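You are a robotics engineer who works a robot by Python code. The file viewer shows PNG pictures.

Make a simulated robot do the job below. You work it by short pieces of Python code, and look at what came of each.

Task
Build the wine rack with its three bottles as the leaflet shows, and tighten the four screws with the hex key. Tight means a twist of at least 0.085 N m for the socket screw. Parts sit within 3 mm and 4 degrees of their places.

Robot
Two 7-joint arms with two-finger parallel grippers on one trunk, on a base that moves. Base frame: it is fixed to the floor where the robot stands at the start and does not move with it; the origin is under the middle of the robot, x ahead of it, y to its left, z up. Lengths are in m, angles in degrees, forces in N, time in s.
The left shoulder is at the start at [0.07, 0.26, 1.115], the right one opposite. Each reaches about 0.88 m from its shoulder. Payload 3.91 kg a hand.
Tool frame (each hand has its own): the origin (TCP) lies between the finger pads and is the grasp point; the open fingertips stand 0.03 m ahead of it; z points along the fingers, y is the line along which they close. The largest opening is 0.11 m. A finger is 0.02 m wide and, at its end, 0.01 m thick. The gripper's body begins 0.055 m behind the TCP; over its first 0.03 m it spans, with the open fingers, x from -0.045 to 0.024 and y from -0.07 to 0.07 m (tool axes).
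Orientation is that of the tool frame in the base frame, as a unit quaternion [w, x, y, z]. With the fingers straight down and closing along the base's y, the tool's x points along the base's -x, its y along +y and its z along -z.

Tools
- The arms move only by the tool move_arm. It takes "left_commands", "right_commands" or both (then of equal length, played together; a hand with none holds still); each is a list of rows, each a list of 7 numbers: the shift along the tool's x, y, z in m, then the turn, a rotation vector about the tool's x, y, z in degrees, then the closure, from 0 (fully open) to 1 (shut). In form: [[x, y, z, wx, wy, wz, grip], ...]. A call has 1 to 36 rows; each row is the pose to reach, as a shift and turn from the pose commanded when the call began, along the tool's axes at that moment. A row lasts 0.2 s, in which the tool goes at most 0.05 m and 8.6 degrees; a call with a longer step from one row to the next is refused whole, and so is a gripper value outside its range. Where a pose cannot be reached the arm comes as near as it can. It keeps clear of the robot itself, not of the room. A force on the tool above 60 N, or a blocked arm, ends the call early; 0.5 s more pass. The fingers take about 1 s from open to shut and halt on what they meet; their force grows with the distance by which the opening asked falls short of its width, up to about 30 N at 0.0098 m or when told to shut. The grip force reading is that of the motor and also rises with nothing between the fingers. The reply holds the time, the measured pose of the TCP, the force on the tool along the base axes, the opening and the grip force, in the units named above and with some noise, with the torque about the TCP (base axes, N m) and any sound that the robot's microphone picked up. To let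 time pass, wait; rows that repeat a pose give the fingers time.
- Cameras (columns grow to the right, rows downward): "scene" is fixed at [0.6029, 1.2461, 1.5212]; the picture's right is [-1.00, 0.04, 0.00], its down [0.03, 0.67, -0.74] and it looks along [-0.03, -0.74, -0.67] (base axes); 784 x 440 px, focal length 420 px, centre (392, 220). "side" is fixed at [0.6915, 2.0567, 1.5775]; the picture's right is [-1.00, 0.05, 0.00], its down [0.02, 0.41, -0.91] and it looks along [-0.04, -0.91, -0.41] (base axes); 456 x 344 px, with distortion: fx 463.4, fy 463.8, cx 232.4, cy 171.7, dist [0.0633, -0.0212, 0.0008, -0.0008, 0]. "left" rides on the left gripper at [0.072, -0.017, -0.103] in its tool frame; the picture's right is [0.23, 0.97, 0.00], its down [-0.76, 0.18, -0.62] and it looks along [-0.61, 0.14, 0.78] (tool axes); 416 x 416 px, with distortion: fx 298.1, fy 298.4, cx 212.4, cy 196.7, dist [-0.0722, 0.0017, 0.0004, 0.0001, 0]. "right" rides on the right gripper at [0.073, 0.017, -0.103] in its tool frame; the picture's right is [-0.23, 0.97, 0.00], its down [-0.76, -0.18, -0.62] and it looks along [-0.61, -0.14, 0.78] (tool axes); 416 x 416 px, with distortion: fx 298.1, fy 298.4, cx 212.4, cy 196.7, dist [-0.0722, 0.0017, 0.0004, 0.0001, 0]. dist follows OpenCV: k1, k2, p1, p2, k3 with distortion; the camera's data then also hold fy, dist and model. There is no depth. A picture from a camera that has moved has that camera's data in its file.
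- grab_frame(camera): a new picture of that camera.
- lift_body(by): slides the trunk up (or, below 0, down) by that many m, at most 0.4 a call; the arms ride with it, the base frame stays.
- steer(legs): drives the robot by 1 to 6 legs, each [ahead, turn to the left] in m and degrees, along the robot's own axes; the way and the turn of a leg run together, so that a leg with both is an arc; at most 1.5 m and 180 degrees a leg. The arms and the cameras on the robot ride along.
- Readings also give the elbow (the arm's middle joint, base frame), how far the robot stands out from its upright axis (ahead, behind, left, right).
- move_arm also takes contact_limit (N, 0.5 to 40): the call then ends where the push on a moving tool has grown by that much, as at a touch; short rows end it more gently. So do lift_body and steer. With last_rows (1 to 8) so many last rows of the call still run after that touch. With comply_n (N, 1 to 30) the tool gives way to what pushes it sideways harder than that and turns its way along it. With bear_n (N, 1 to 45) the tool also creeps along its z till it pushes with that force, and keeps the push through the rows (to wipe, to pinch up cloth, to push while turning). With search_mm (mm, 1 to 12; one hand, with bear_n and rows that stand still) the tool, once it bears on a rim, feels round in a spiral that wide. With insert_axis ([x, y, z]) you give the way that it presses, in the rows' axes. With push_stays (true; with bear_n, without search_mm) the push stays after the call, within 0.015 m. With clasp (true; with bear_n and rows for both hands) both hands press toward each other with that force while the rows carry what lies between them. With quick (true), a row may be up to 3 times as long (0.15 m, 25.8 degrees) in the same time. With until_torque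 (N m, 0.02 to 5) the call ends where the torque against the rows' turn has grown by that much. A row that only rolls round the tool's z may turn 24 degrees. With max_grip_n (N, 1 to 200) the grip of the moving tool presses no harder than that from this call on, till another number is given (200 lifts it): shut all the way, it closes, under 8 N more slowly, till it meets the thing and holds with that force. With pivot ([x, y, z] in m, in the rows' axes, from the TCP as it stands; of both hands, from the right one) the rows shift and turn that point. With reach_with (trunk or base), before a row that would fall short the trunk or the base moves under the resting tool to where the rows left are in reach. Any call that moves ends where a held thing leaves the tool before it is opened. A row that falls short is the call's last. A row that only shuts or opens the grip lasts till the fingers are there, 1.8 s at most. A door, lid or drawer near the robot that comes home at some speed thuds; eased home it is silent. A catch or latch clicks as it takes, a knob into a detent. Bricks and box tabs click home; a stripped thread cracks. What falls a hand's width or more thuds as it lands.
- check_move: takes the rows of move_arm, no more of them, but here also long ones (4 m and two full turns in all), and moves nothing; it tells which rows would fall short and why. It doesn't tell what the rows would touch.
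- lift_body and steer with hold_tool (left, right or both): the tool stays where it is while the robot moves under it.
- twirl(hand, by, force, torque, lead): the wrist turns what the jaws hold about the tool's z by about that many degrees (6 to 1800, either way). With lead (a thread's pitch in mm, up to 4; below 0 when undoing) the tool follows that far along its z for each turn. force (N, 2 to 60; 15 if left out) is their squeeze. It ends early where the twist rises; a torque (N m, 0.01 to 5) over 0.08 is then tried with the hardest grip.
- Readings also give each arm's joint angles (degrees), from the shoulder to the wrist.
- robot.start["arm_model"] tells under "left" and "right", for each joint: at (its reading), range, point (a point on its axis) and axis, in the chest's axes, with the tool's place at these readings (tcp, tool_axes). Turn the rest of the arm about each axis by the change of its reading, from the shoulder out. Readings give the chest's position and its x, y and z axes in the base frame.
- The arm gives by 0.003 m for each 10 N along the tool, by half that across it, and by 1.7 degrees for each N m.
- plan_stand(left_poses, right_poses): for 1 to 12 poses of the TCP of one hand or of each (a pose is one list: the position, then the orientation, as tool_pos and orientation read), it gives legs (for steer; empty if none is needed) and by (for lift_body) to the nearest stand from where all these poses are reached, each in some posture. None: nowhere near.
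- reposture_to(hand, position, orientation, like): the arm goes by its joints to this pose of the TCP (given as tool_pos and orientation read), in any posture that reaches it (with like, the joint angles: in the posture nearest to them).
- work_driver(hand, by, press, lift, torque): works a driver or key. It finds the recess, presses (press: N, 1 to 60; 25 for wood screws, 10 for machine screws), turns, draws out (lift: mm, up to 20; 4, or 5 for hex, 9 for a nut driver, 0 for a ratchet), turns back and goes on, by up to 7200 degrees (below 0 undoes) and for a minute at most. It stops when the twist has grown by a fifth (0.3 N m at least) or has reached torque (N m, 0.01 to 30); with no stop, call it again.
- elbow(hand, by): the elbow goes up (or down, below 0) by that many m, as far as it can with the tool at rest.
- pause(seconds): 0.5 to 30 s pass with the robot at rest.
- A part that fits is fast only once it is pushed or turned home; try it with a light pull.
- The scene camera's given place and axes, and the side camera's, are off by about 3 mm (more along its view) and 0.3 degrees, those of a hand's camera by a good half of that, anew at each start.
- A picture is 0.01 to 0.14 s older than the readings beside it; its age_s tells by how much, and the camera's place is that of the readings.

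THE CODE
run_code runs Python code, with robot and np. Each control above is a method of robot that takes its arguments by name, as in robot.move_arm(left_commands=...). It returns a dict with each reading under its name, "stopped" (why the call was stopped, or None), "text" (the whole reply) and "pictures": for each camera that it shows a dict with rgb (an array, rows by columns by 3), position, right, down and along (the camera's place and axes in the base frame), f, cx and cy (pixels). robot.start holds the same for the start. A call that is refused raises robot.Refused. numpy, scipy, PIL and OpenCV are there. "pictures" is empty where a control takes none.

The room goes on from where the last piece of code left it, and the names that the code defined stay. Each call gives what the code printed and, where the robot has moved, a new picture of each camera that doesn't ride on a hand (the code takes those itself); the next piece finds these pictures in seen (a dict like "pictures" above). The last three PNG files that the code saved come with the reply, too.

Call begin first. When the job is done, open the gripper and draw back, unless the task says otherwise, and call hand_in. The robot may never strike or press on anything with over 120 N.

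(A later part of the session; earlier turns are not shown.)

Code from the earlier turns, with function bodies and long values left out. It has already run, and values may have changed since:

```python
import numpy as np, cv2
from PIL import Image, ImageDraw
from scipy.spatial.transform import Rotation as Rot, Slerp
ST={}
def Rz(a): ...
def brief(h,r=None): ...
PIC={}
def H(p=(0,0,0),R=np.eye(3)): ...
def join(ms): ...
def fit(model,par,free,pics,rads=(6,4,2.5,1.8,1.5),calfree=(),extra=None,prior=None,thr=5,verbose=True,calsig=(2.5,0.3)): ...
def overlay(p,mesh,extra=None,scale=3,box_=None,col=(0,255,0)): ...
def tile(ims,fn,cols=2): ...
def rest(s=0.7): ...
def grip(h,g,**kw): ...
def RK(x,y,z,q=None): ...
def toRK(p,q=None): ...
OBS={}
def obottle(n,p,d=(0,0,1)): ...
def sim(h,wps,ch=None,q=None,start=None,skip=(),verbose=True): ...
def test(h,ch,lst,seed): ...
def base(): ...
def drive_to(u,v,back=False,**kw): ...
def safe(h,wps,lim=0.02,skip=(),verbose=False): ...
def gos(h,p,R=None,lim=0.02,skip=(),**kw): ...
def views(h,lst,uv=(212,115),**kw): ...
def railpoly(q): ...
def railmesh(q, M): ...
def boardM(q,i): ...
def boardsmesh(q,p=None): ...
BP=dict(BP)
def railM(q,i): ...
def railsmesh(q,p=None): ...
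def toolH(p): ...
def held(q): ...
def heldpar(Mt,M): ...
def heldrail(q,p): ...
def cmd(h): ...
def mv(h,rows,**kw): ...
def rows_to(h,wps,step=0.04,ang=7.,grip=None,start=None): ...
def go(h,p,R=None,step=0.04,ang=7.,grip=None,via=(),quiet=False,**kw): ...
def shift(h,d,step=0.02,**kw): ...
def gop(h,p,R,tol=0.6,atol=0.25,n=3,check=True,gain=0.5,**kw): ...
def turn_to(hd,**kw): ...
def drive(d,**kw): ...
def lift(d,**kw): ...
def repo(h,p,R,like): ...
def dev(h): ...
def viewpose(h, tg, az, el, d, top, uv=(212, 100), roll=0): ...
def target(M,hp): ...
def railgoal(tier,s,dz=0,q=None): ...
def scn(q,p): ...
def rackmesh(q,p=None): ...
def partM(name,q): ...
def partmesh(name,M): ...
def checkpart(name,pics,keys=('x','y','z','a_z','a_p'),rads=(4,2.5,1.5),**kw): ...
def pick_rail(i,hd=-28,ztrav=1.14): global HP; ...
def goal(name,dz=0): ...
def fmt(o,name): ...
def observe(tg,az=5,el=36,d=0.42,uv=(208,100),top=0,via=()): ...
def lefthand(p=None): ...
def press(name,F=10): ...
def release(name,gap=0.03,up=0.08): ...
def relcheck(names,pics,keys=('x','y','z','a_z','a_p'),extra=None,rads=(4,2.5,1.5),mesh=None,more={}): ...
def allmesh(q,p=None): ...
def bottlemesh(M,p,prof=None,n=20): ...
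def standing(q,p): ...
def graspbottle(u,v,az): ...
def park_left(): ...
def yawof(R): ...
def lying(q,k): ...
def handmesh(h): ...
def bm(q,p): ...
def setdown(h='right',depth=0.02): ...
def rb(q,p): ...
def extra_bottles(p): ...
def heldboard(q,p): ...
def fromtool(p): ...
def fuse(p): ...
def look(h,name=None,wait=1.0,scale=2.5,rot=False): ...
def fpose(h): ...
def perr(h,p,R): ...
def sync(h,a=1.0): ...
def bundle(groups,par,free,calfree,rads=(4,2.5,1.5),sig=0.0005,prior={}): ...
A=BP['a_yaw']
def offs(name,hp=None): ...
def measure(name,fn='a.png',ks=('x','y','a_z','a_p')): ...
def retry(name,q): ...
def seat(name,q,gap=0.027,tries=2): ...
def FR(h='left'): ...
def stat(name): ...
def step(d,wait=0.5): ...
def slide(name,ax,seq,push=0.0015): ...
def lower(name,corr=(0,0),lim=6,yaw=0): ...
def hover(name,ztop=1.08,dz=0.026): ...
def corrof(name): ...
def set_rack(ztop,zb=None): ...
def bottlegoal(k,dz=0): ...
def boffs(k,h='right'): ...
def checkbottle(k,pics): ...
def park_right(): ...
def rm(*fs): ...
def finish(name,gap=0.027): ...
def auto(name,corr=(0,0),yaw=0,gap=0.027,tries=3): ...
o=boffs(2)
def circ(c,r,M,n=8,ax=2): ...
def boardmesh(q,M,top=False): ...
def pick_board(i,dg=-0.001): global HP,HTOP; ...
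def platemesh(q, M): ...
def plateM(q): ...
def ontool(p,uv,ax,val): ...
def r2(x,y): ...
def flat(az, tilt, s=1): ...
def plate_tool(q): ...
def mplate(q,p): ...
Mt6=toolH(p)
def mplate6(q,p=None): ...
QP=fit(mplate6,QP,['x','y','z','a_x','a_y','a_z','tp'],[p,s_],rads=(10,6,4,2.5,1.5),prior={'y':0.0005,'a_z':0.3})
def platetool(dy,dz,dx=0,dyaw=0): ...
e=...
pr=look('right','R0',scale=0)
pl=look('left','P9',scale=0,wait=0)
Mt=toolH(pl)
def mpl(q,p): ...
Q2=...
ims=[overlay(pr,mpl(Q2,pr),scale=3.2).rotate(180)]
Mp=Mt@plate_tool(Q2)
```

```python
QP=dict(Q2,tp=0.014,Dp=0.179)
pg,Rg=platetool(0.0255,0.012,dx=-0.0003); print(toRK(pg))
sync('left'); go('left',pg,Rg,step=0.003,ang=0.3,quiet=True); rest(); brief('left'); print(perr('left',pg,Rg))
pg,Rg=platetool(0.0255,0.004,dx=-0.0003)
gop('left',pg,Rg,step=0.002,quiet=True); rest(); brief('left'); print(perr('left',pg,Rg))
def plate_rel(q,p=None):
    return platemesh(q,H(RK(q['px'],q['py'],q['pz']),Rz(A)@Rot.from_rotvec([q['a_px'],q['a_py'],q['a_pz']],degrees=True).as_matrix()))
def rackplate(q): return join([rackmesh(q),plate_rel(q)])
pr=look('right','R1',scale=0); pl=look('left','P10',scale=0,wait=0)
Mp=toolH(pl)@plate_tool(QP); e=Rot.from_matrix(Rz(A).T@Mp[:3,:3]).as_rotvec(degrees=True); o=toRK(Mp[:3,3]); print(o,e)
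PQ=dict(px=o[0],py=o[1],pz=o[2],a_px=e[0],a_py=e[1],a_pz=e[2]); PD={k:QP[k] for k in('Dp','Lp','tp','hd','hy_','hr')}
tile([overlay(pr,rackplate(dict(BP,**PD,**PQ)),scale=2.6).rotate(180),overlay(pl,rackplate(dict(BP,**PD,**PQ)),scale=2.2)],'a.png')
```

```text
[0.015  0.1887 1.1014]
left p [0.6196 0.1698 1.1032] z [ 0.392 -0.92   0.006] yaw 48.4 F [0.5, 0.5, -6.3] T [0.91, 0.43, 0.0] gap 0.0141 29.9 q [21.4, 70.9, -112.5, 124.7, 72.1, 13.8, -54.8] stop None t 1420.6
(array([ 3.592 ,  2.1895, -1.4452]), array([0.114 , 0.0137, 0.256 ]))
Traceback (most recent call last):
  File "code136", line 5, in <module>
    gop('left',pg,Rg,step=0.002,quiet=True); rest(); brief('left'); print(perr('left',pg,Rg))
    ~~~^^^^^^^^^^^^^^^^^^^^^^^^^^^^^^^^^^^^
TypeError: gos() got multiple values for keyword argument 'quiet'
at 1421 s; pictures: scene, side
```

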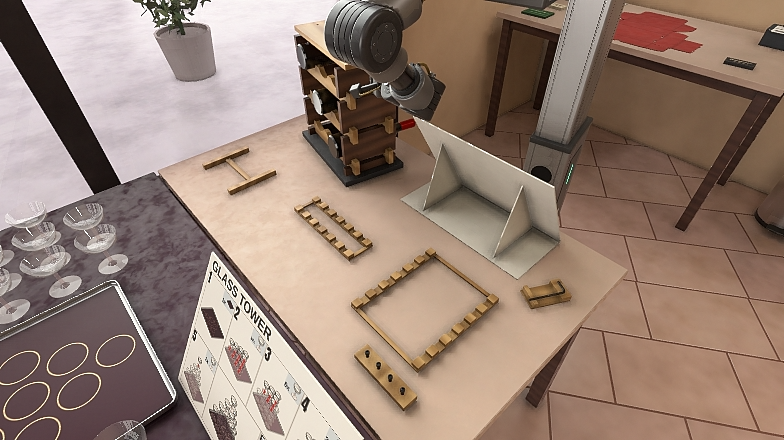

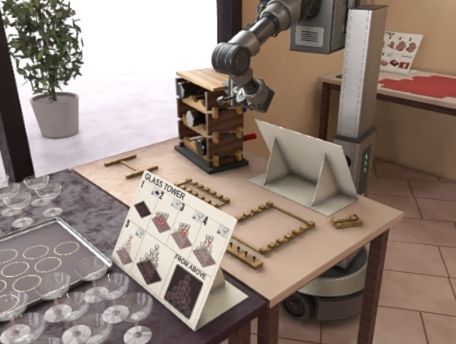

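```python
def plate_rel(q,p=None):
    return platemesh(q,H(RK(q['px'],q['py'],q['pz']),Rz(A)@Rot.from_rotvec([q['a_px'],q['a_py'],q['a_pz']],degrees=True).as_matrix()))
def rackplate(q): return join([rackmesh(q),plate_rel(q)])
PD={k:QP[k] for k in('Dp','Lp','tp','hd','hy_','hr')}
def platefit(pics,PQ,free=('px','py','pz','a_px','a_py','a_pz'),rads=(6,4,2.5,1.5),sig=0.001,prior={}):
    for i,p in enumerate(pics): p['idx']=i
    def m(q,p):
        i=p['idx'];V,E,F=rackplate(q);c=RK(0,0,1.05)
        Rr=Rot.from_rotvec([q['a_cx%d'%i],q['a_cy%d'%i],q['a_cz%d'%i]],degrees=True).as_matrix()
        return (V-c)@Rr.T+c+np.array([q['cx%d'%i],q['cy%d'%i],q['cz%d'%i]]),E,F
    m.perpic=True
    q=dict(BP,**PD,**PQ);fr=list(free);pr=dict(prior)
    for i in range(len(pics)):
        for k in('cx','cy','cz','a_cx','a_cy','a_cz'): q[k+str(i)]=0.;fr.append(k+str(i));pr[k+str(i)]=0.15 if k[0]=='a' else sig
    q=fit(m,q,fr,pics,rads=rads,extra=None,prior=pr,verbose=False)
    print(' '.join(f"{k}={q[k]*(1 if k.startswith('a_') else 1000):.2f}" for k in free))
    print('pic shifts',[(Rz(A).T@np.array([q['cx%d'%i],q['cy%d'%i],q['cz%d'%i]])*1000).round(1).tolist()+[round(float(q['a_cz%d'%i]),2)] for i in range(len(pics))])
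    return q,m
def held_plate():
    pr=look('right','R1',scale=0); pl=look('left','P10',scale=0,wait=0)
    Mp=toolH(pl)@plate_tool(QP); e=Rot.from_matrix(Rz(A).T@Mp[:3,:3]).as_rotvec(degrees=True); o=toRK(Mp[:3,3]); print('by arm',(o*1000).round(1),e.round(2))
    PQ=dict(px=o[0],py=o[1],pz=o[2],a_px=e[0],a_py=e[1],a_pz=e[2])
    q,m=platefit([pr,pl],PQ)
    tile([overlay(pr,m(q,pr),scale=2.6).rotate(180),overlay(pl,m(q,pl),scale=2.2)],'a.png')
    return q
q=held_plate(); print(dev('left'))
```

```text
by arm [  -5.2   25.3 1109.8] [-0.11  0.04 -0.26]
px=-4.80 py=27.57 pz=1109.10 a_px=-0.57 a_py=0.33 a_pz=-0.67
pic shifts [[-1.3, -0.4, 1.1, 0.03], [-0.8, 1.3, 0.1, 0.14]]
meas-cmd [-3.49 -2.24  1.44] [-0.11 -0.02 -0.26]
None
at 1422 s; pictures: scene, side
```

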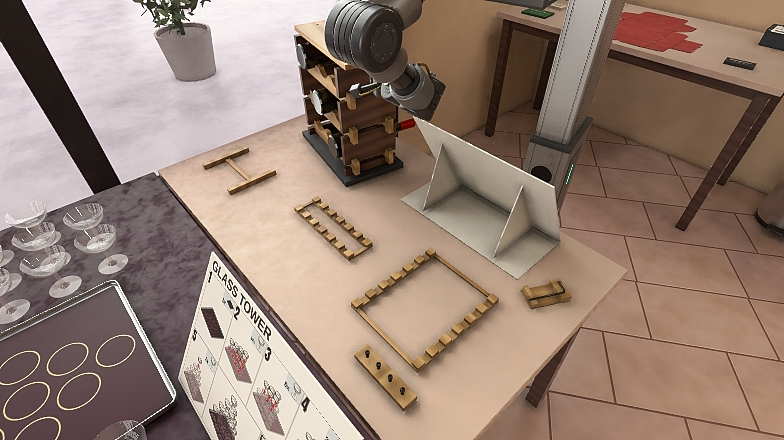

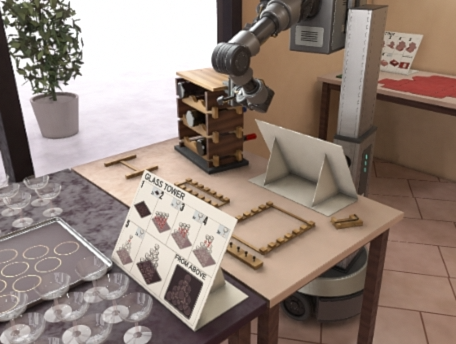

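View /tmp/a.png

```text
The path /tmp/a.png does not exist. Please provide a valid path.
```

```python
import os; print(os.getcwd(), [f for f in os.listdir('.') if f.endswith('.png')][:50])
im=Image.open('a.png'); print(im.size); im.copy().save('c1.png')
```

```text
/workdir/runs/start0 ['w2.png', 'r.png', 'a.png', 'c.png', 'B0.png', 's.png', 'scene.png', 'l.png', 'P3.png', 'G1.png', 'P5.png', 'w0.png', 'P4.png', 'w1.png', 'L0.png', 'side.png', 'b.png']
(2162, 754)
at 1422 s; pictures: none, as the robot has not moved
```

```python
im.resize((1730,603),Image.LANCZOS).save('a.png'); rm(['c1.png']) if False else os.remove('c1.png')
```

```text
at 1422 s; pictures: a.png
```

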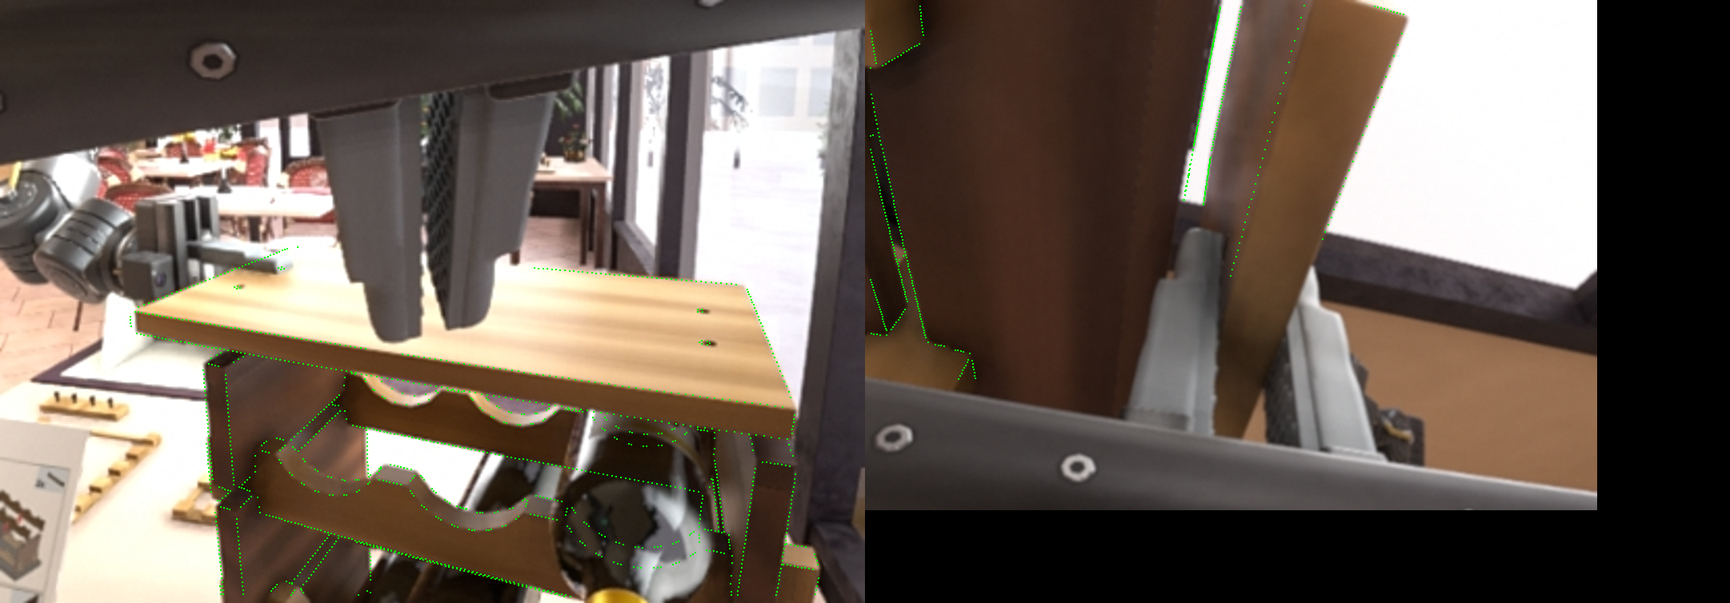

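```python
def held_plate(free=('px','py','pz','a_px','a_py','a_pz')):
    pr=look('right','R1',scale=0); pl=look('left','P10',scale=0,wait=0)
    Mp=toolH(pl)@plate_tool(QP); e=Rot.from_matrix(Rz(A).T@Mp[:3,:3]).as_rotvec(degrees=True); o=toRK(Mp[:3,3]); print('by arm',(o*1000).round(1),e.round(2),'tcp',(toRK(pl['tool'][0])*1000).round(1))
    PQ=dict(px=o[0],py=o[1],pz=o[2],a_px=e[0],a_py=e[1],a_pz=e[2])
    q,m=platefit([pr,pl],PQ,free=free,rads=(8,6,4,2.5,1.5))
    tile([overlay(pr,m(q,pr),scale=2.4).rotate(180),overlay(pl,m(q,pl),scale=1.8)],'a.png')
    Image.open('a.png').crop((0,0,998+750,700)).save('a.png')
    return q
def nudge_held(d,dr=(0,0,0),about=None):
    pc,Rc_=cmd('left'); dR=Rz(A)@Rot.from_rotvec(dr,degrees=True).as_matrix()@Rz(A).T
    about=pc if about is None else about
    go('left',about+dR@(pc-about)+Rz(A)@np.array(d),dR@Rc_,step=0.001,ang=0.15,quiet=True); rest(0.8)
nudge_held([0.0035,0,-0.004],(0,0,0.3),RK(0,0.025,1.1)); brief('left')
q=held_plate(('px','py','pz','a_px','a_py','a_pz','Lp'))
```

```text
left p [0.6218 0.1736 1.0995] z [ 0.401 -0.916  0.003] yaw 11.8 F [-0.1, -0.2, -5.8] T [0.9, 0.39, -0.01] gap 0.0141 30.1 q [20.5, 70.7, -111.5, 124.0, 72.3, 13.6, -54.1] stop None t 1423.8
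by arm [  -0.2   26.3 1105.3] [0.1  0.24 0.3 ] tcp [  14.2  189.6 1098.8]
px=0.72 py=26.00 pz=1105.84 a_px=0.23 a_py=0.01 a_pz=0.43 Lp=350.43
pic shifts [[-1.2, -0.2, 0.8, 0.11], [-3.0, 0.7, -0.3, -0.54]]
at 1425 s; pictures: scene, side, a.png
```

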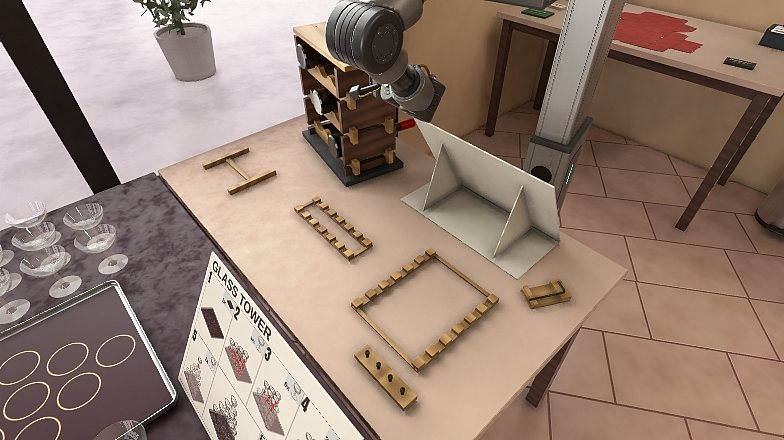

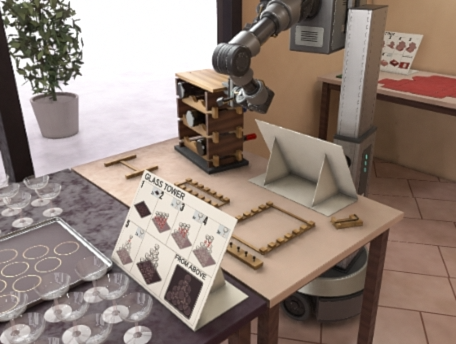

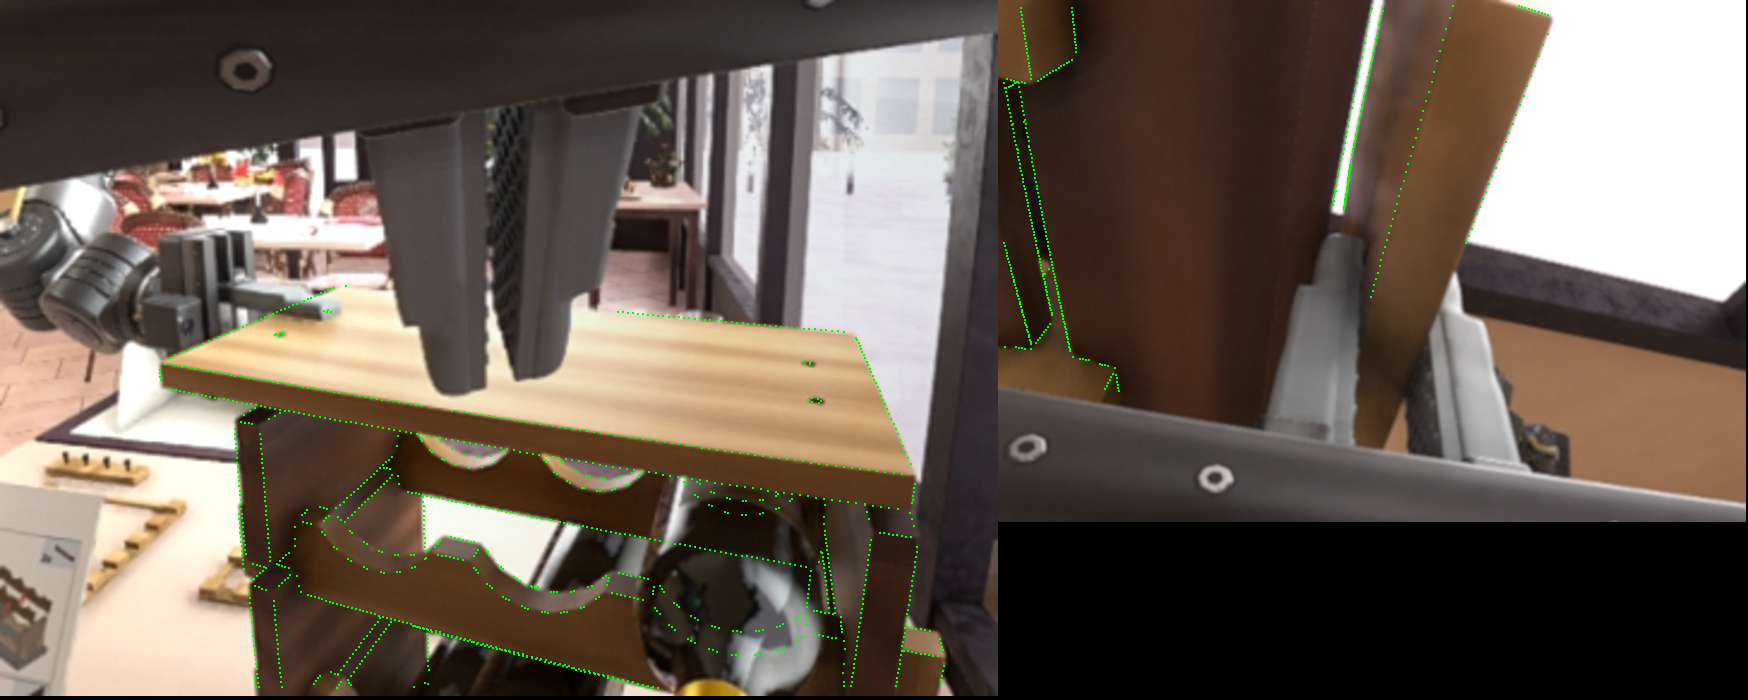

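```python
PD['Lp']=0.350; PD['Dp']=0.18; QP.update(Lp=0.35,Dp=0.18,z=-0.0115)
nudge_held([-0.0003,-0.0005,-0.004],(0,0,-0.15),RK(0,0.025,1.1)); brief('left')
nudge_held([0,0,-0.003]); brief('left')
q=held_plate()
```

```text
left p [0.6214 0.1722 1.0937] z [ 0.401 -0.916  0.003] yaw 11.8 F [1.1, -0.3, -5.8] T [0.89, 0.39, 0.01] gap 0.0141 29.6 q [20.1, 69.9, -111.4, 122.9, 72.6, 13.7, -53.7] stop None t 1426.9
left p [0.6232 0.1734 1.0904] z [ 0.403 -0.915  0.002] yaw -14.7 F [-0.1, 0.3, -6.1] T [0.89, 0.36, 0.03] gap 0.0141 30.0 q [20.1, 69.8, -111.2, 122.2, 72.7, 13.8, -53.2] stop None t 1428.6
by arm [   1.5   26.8 1097.3] [0.06 0.3  0.34] tcp [  15.8  188.9 1090.8]
px=1.93 py=25.15 pz=1097.26 a_px=0.34 a_py=0.19 a_pz=0.75
pic shifts [[-1.5, -0.2, 1.1, 0.03], [-1.2, -0.1, -2.2, -0.25]]
at 1430 s; pictures: scene, side, a.png
```

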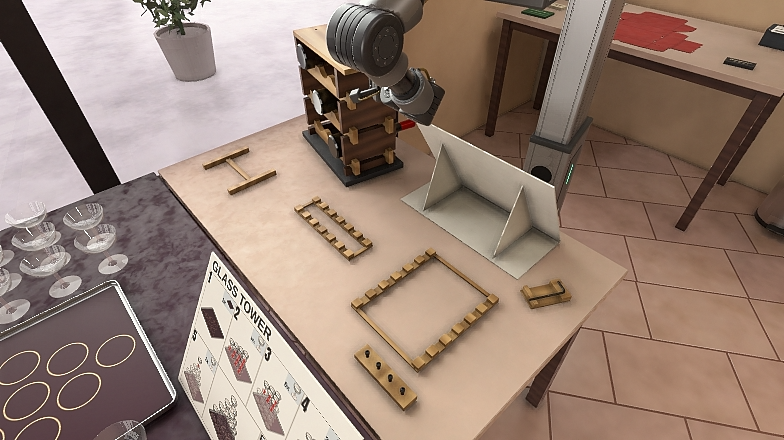

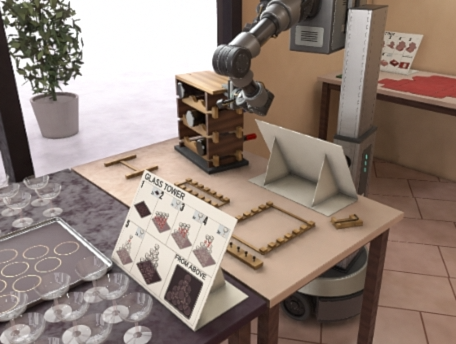

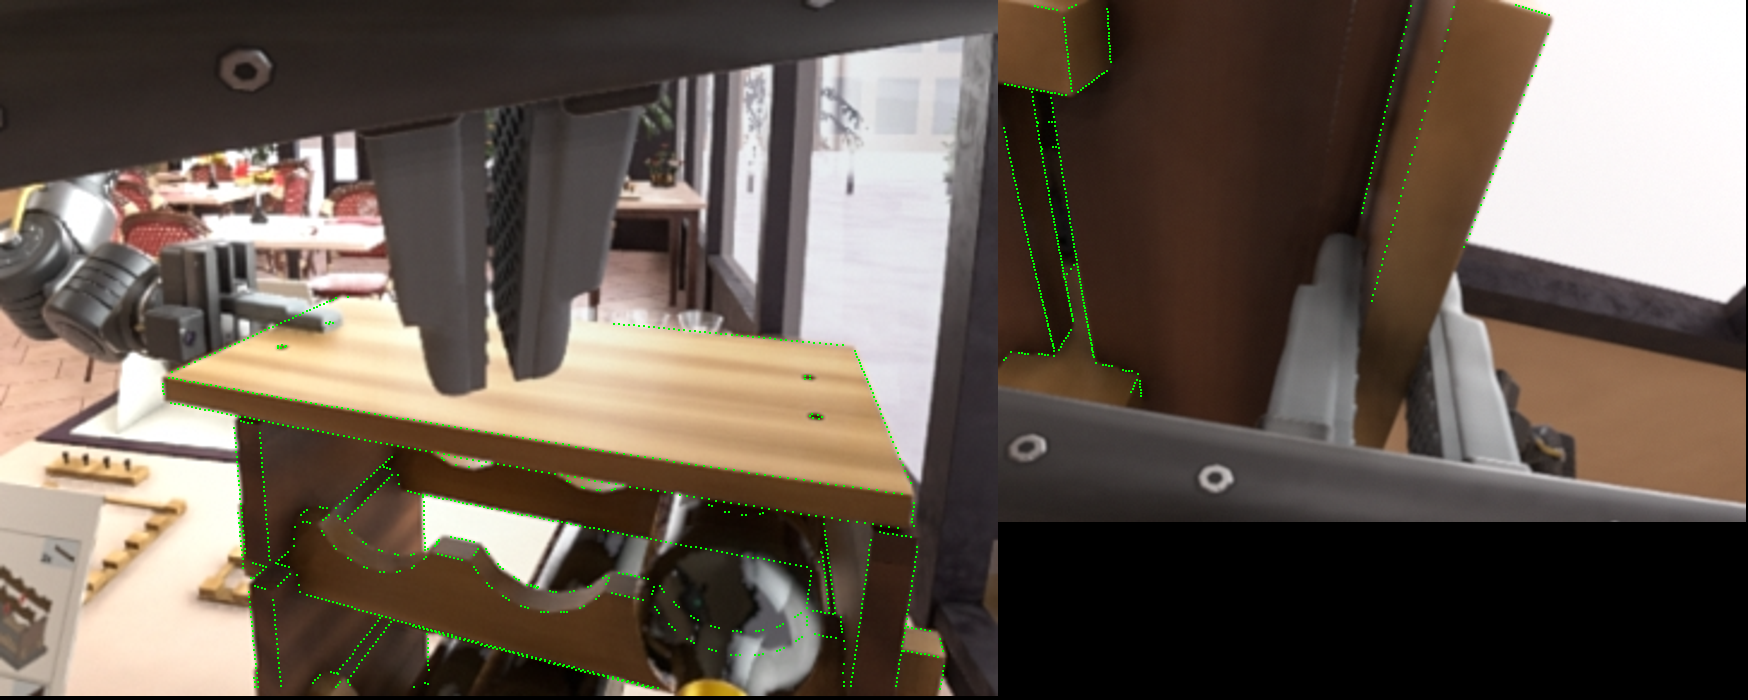

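```python
nudge_held([-0.0012,0,0.0],(0,0,-0.35),RK(0,0.025,1.1)); brief('left')
q=held_plate()
```

```text
left p [0.6236 0.1724 1.0899] z [ 0.392 -0.92   0.005] yaw 56.5 F [-0.6, -0.1, -5.4] T [0.88, 0.36, 0.05] gap 0.0141 30.0 q [20.4, 69.9, -111.2, 121.8, 72.2, 14.1, -52.9] stop None t 1431.2
by arm [  -0.1   26.3 1097.3] [-0.04  0.03 -0.31] tcp [  16.1  188.2 1090.5]
px=1.06 py=24.19 pz=1096.59 a_px=0.32 a_py=-0.06 a_pz=0.32
pic shifts [[-1.5, -0.2, 1.2, 0.04], [-1.8, 0.2, -1.7, -0.4]]
at 1432 s; pictures: scene, side, a.png
```

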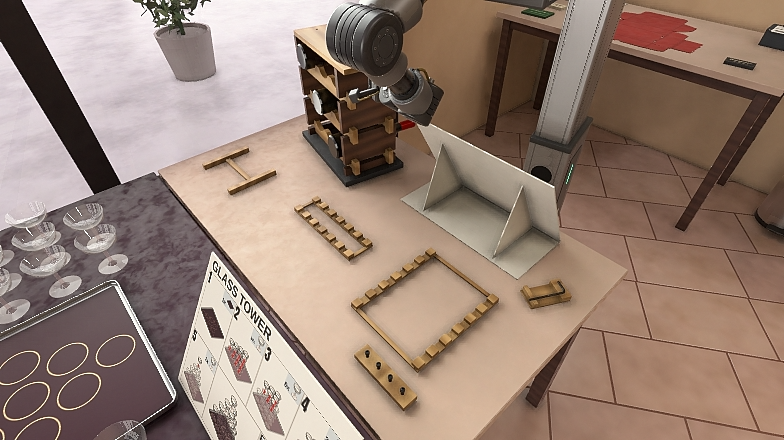

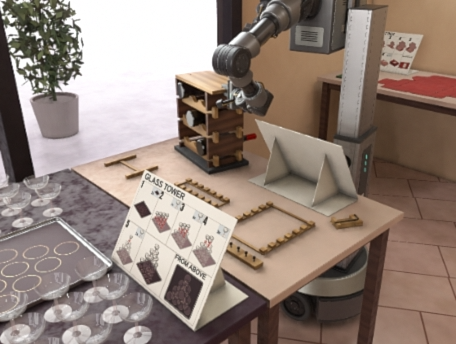

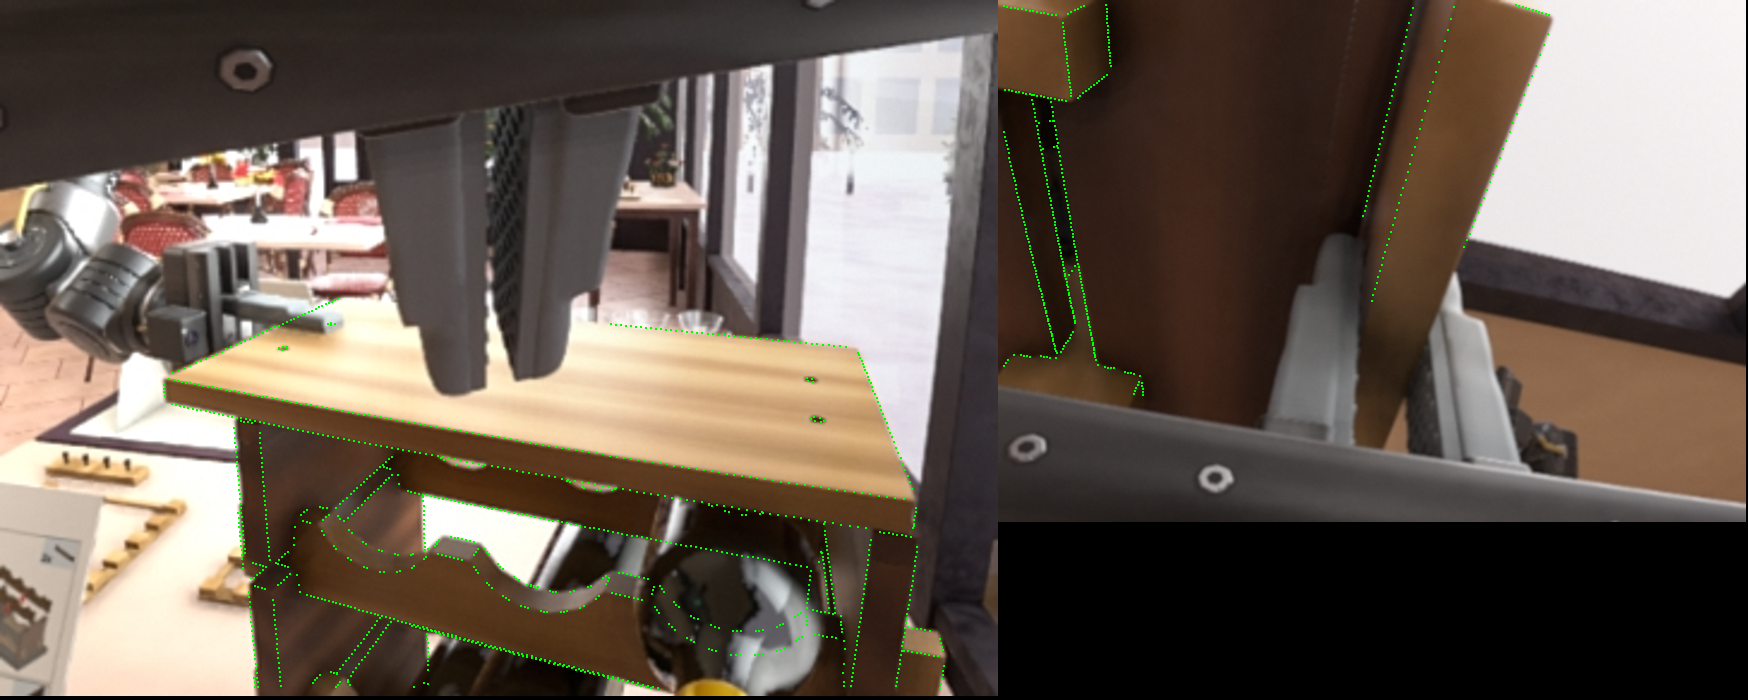

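```python
for i in range(4):
    nudge_held([0,0,-0.001]); brief('left')
    Tq=np.linalg.norm(ST['left_ft_torque'][:2])
    if Tq<0.8 or ST['left_contact_force'][2]>-3.5: break
rows=[[0,0,0,0,0,0,g] for g in [0.96,0.93,0.91,0.89,0.88,0.87,0.86,0.85,0.84,0.83,0.82,0.81,0.80,0.78,0.76,0.74]]
r=mv('left',rows); print(r['stopped']); rest(); brief('left')
pr=look('right','R2',scale=0); pl=look('left','P11',scale=0,wait=0)
PQ=dict(px=0.,py=0.024,pz=1.096,a_px=0.,a_py=0.,a_pz=0.)
q,m=platefit([pr],PQ,free=('px','py','a_pz'))
tile([overlay(pr,m(q,pr),scale=2.4).rotate(180),overlay(pl,rackplate(q),scale=1.8)],'a.png'); Image.open('a.png').crop((0,0,998+750,700)).save('a.png')
```

```text
left p [0.6247 0.1716 1.091 ] z [ 0.392 -0.92   0.005] yaw 56.5 F [1.0, 0.3, -5.7] T [0.94, 0.36, -0.03] gap 0.0141 29.7 q [20.3, 69.7, -111.2, 121.7, 72.2, 14.0, -53.0] stop None t 1433.5
left p [0.6232 0.1724 1.0904] z [ 0.392 -0.92   0.007] yaw 22.9 F [0.1, 0.7, -4.3] T [0.84, 0.34, -0.01] gap 0.0141 29.7 q [20.2, 69.6, -111.1, 121.4, 72.4, 14.1, -52.7] stop None t 1434.6
left p [0.6231 0.1724 1.0904] z [ 0.392 -0.92   0.007] yaw 22.9 F [-0.1, 0.7, -5.4] T [0.86, 0.36, 0.05] gap 0.0141 30.4 q [20.2, 69.6, -111.1, 121.4, 72.4, 14.1, -52.7] stop None t 1435.7
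left p [0.6229 0.1718 1.0889] z [ 0.395 -0.919  0.011] yaw 34.8 F [2.7, 1.6, 0.6] T [0.72, 0.27, 0.1] gap 0.0141 29.8 q [20.0, 69.4, -111.0, 121.2, 72.6, 14.3, -52.7] stop None t 1436.9
None
left p [0.6223 0.1734 1.0874] z [ 0.396 -0.918  0.01 ] yaw 27.6 F [0.1, 0.8, -0.1] T [-0.06, 0.01, -0.05] gap 0.0289 0.1 q [19.8, 69.3, -110.8, 120.9, 72.6, 14.3, -52.4] stop None t 1442.3
px=-0.47 py=24.74 a_pz=0.03
pic shifts [[-1.0, -0.3, -0.3, 0.25]]
at 1443 s; pictures: scene, side, a.png
```

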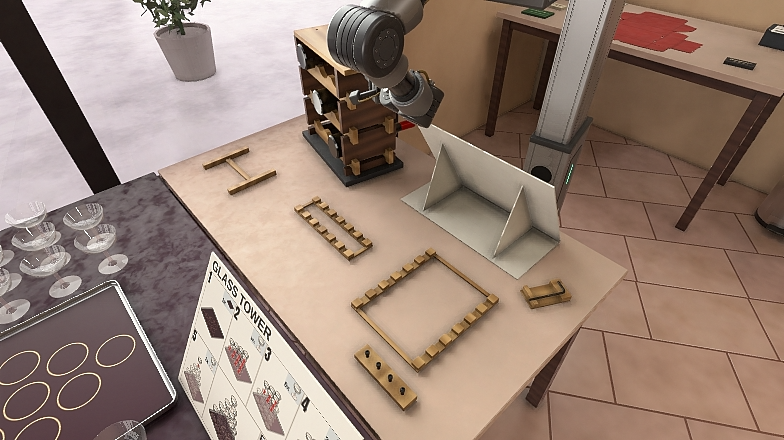

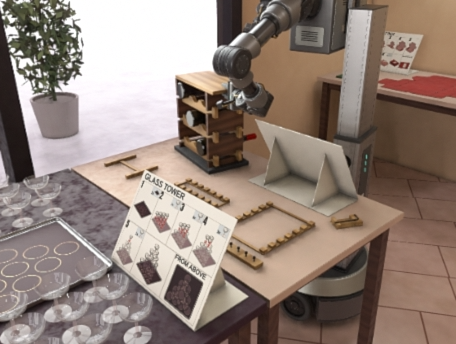

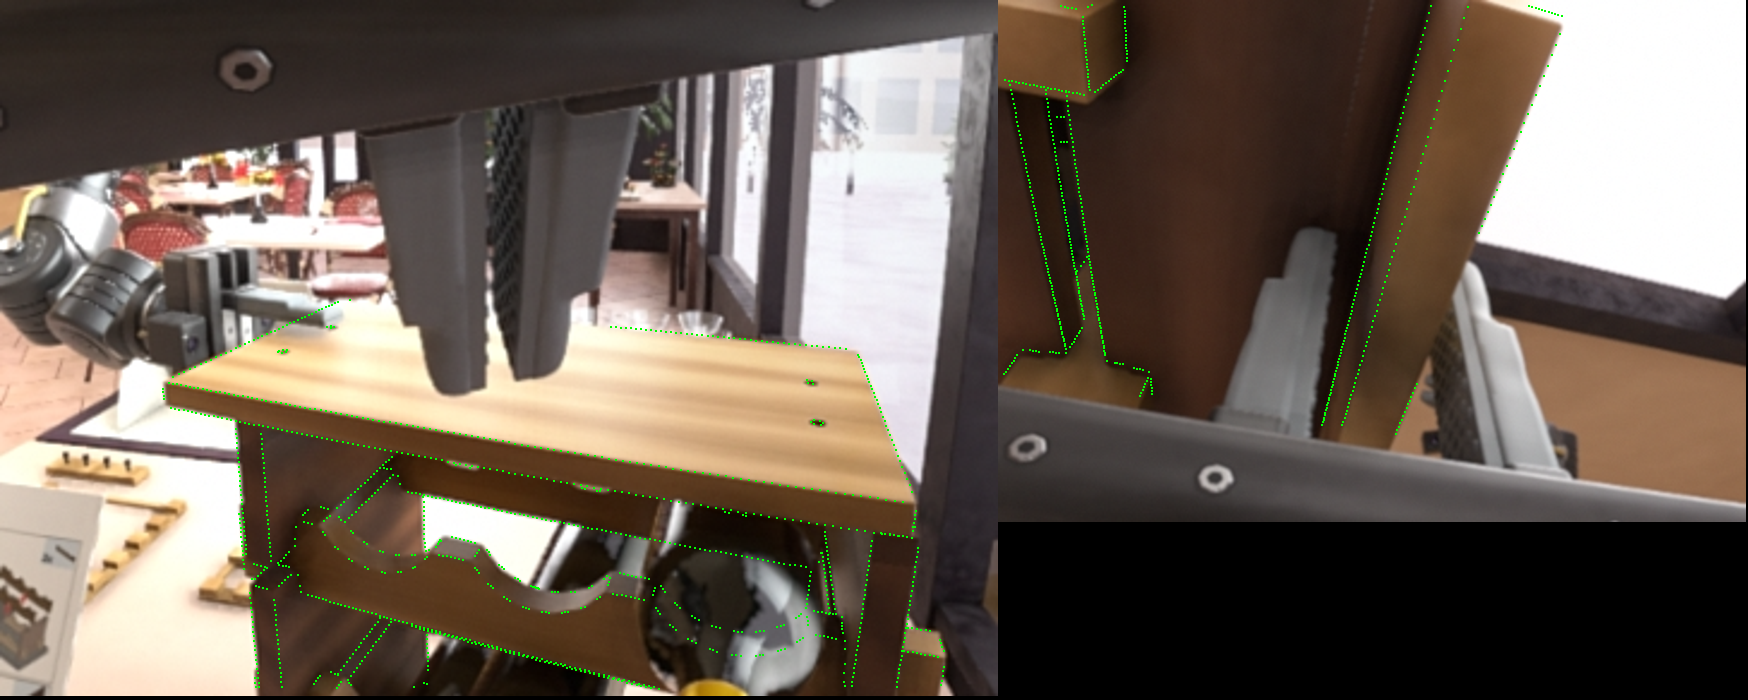

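```python
sync('left')
pc,Rc_=cmd('left')
go('left',pc+Rz(A)@np.array([0,0.05,0.0005]),Rc_,step=0.01,quiet=True,contact_limit=4); rest(); brief('left')
Rpush=flat(A-90,0,1)
OBS.pop('plate'); 
gos('left',RK(0,0.1997+0.03+0.006,1.089),Rpush,step=0.005,ang=2,quiet=True,grip=0.74); grip('left',1.0); rest(); brief('left')
print(perr('left',RK(0,0.2357,1.089),Rpush))
pr=look('right','R2',scale=0); pl=look('left','P11',scale=0,wait=0)
q,m=platefit([pr],PQ,free=('px','py','a_pz'))
tile([overlay(pr,m(q,pr),scale=2.4).rotate(180),overlay(pl,rackplate(q),scale=1.8)],'a.png'); Image.open('a.png').crop((0,0,998+750,700)).save('a.png')
print(toRK(pl['tool'][0]))
```

```text
left p [0.6002 0.2156 1.0885] z [ 0.396 -0.918  0.01 ] yaw 27.6 F [0.4, -0.3, 1.6] T [0.0, -0.01, 0.0] gap 0.0289 0.1 q [7.1, 72.2, -103.9, 120.6, 74.5, 21.3, -52.7] stop None t 1446.5
left p [0.5868 0.2049 1.0889] z [ 0.472 -0.882 -0.003] yaw -120.9 F [0.0, 0.0, 0.6] T [-0.01, -0.02, -0.03] gap 0.0 24.0 q [-2.4, 69.2, -94.3, 125.2, 73.7, 17.5, -59.8] stop None t 1448.8
(array([0.1222, 1.3262, 0.3141]), array([-0.0509, -0.1764,  0.4846]))
px=-0.66 py=24.82 a_pz=-0.04
pic shifts [[-1.4, -0.7, -0.2, 0.2]]
[-0.0007  0.2346  1.0886]
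at 1450 s; pictures: scene, side, a.png
```

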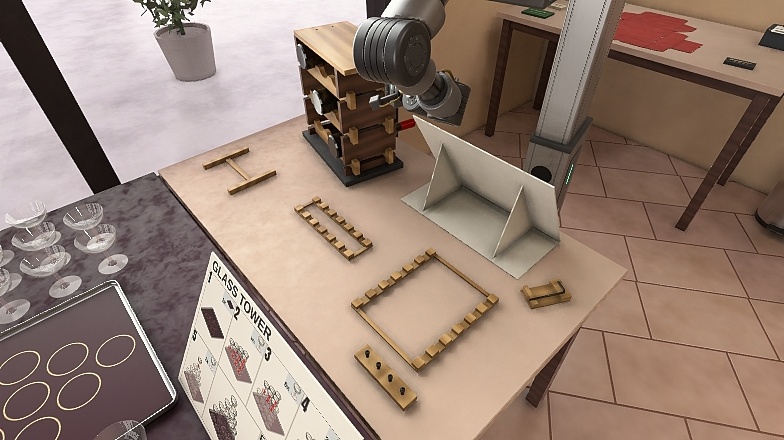

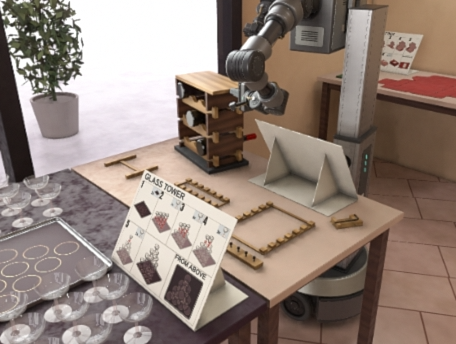

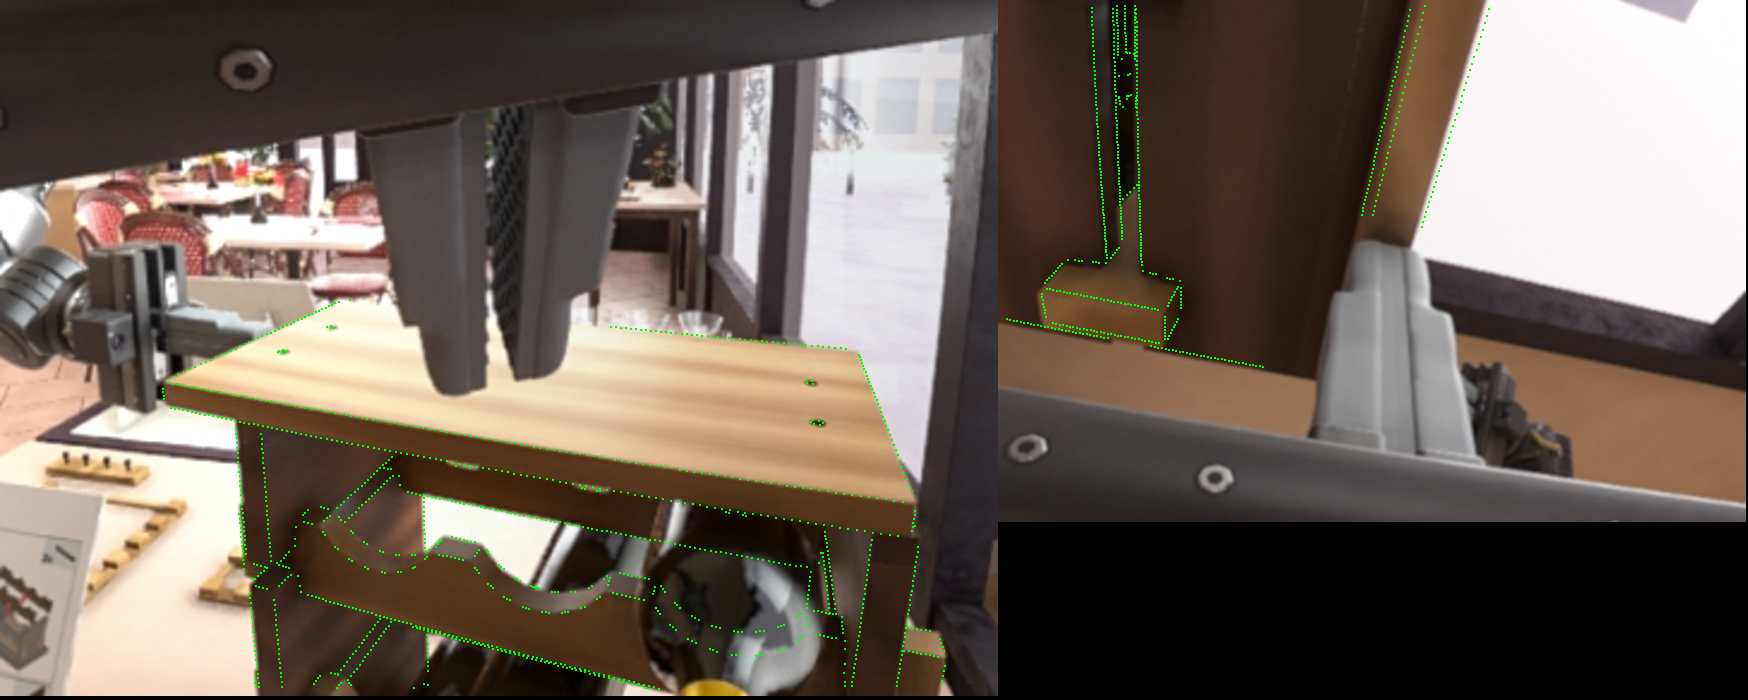

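```python
nudge_held([0.0003,0,0],(0,0,0.4))
r=shift('left',Rz(A)@np.array([0,-0.017,0]),step=0.0008,contact_limit=8,quiet=True); print(r['stopped']); brief('left'); rest(); brief('left')
def platenow(py,nm='R2'):
    pr=look('right',nm,scale=0); pl=look('left','P11',scale=0,wait=0)
    q,m=platefit([pr],dict(PQ,py=py),free=('px','py','a_pz'),rads=(8,5,3,2,1.5))
    tile([overlay(pr,m(q,pr),scale=2.4).rotate(180),overlay(pl,rackplate(q),scale=1.8)],'a.png'); Image.open('a.png').crop((0,0,998+750,700)).save('a.png')
    print('tcp',(toRK(pl['tool'][0])*1000).round(1), Rz(A).T@ST['left_contact_force']); return q
q=platenow(0.013)
```

```text
None
left p [0.5957 0.192  1.0893] z [ 0.482 -0.876 -0.001] yaw -75.6 F [-2.0, -0.1, 0.4] T [-0.05, -0.01, -0.07] gap 0.0 23.4 q [-3.1, 68.6, -90.0, 125.5, 70.8, 15.1, -60.1] stop None t 1456.0
left p [0.596  0.1919 1.0892] z [ 0.48  -0.877 -0.001] yaw -75.7 F [-0.8, 1.4, 0.5] T [-0.01, 0.02, -0.02] gap 0.0 23.4 q [-3.0, 68.5, -90.0, 125.5, 70.8, 15.1, -60.1] stop None t 1456.7
px=1.97 py=13.08 a_pz=0.06
pic shifts [[-2.5, -1.2, 0.9, 0.29]]
tcp [   0.8  218.  1088.7] [-0.3179  1.0858 -0.4   ]
at 1458 s; pictures: scene, side, a.png
```

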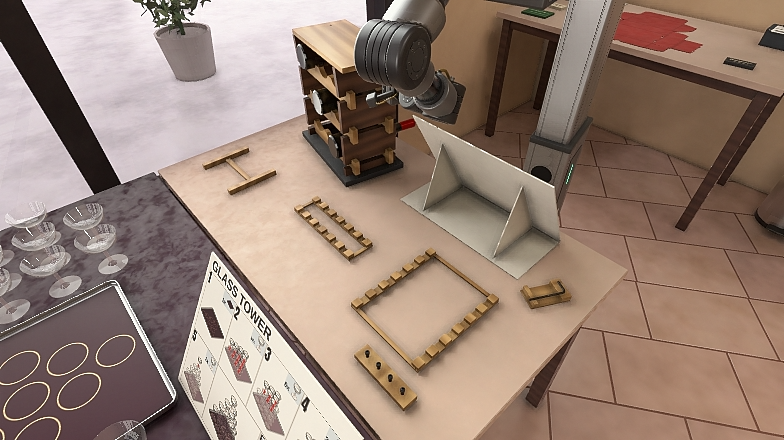

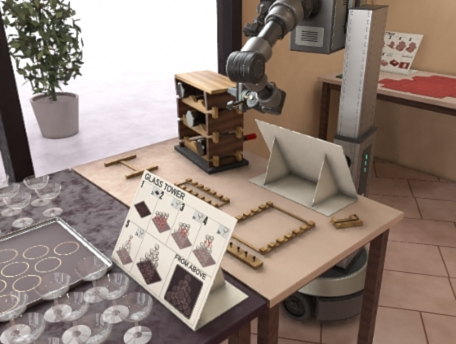

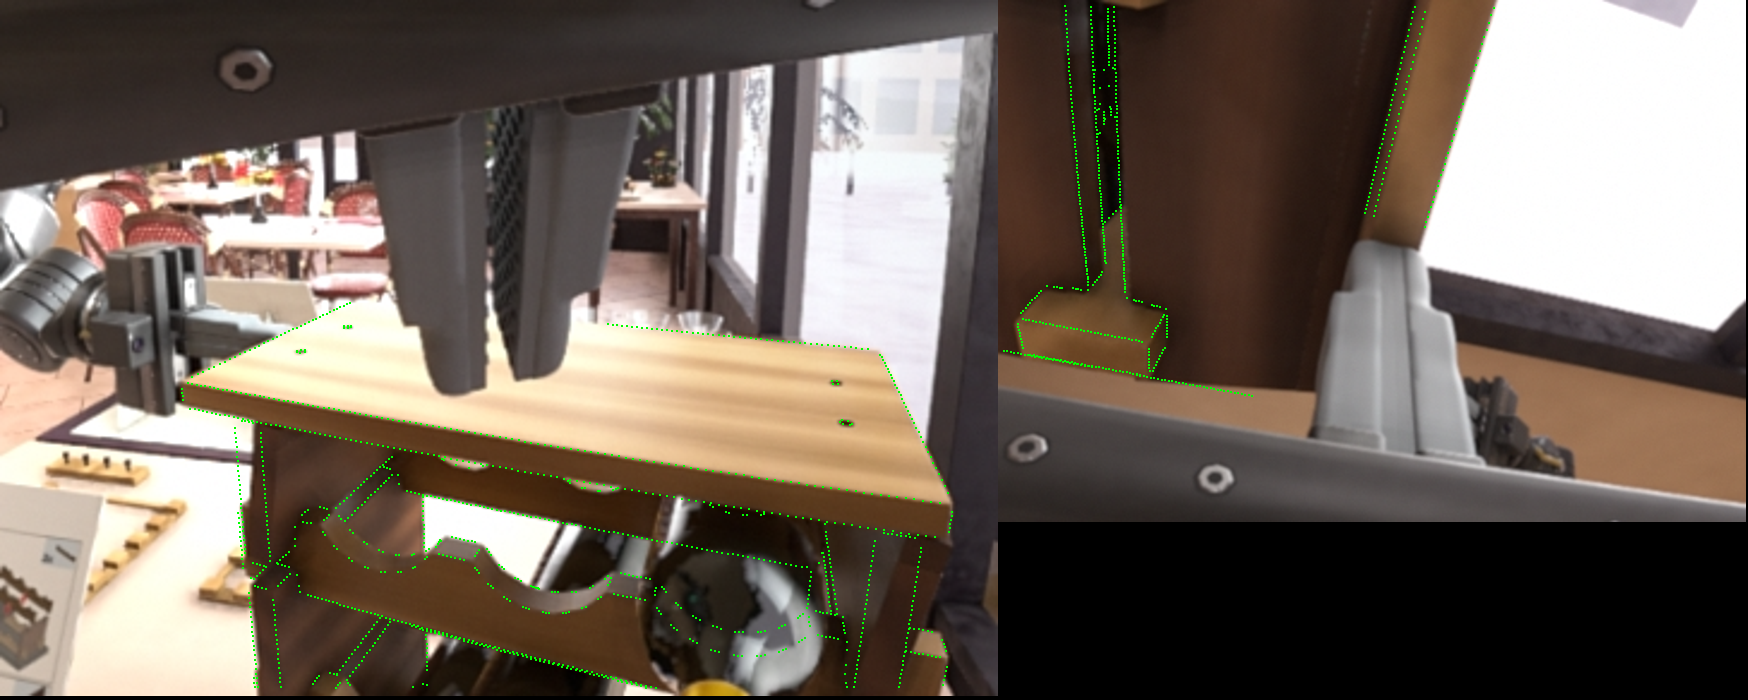

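```python
r=shift('left',Rz(A)@np.array([0,0.017,0]),step=0.0006,quiet=True); print(r['stopped']); rest(); brief('left')
q=platenow(0.024)
```

```text
None
left p [0.5888 0.2057 1.0896] z [ 0.482 -0.876 -0.003] yaw -120.6 F [-0.1, -0.1, 0.3] T [-0.01, 0.02, 0.0] gap 0.0 23.1 q [-5.3, 69.2, -90.5, 125.4, 72.5, 17.4, -60.0] stop None t 1464.4
px=-0.39 py=24.48 a_pz=0.02
pic shifts [[-1.2, -0.9, -0.3, 0.15]]
tcp [   1.1  233.8 1089.2] [-0.0397  0.1357  0.8   ]
at 1465 s; pictures: scene, side, a.png
```

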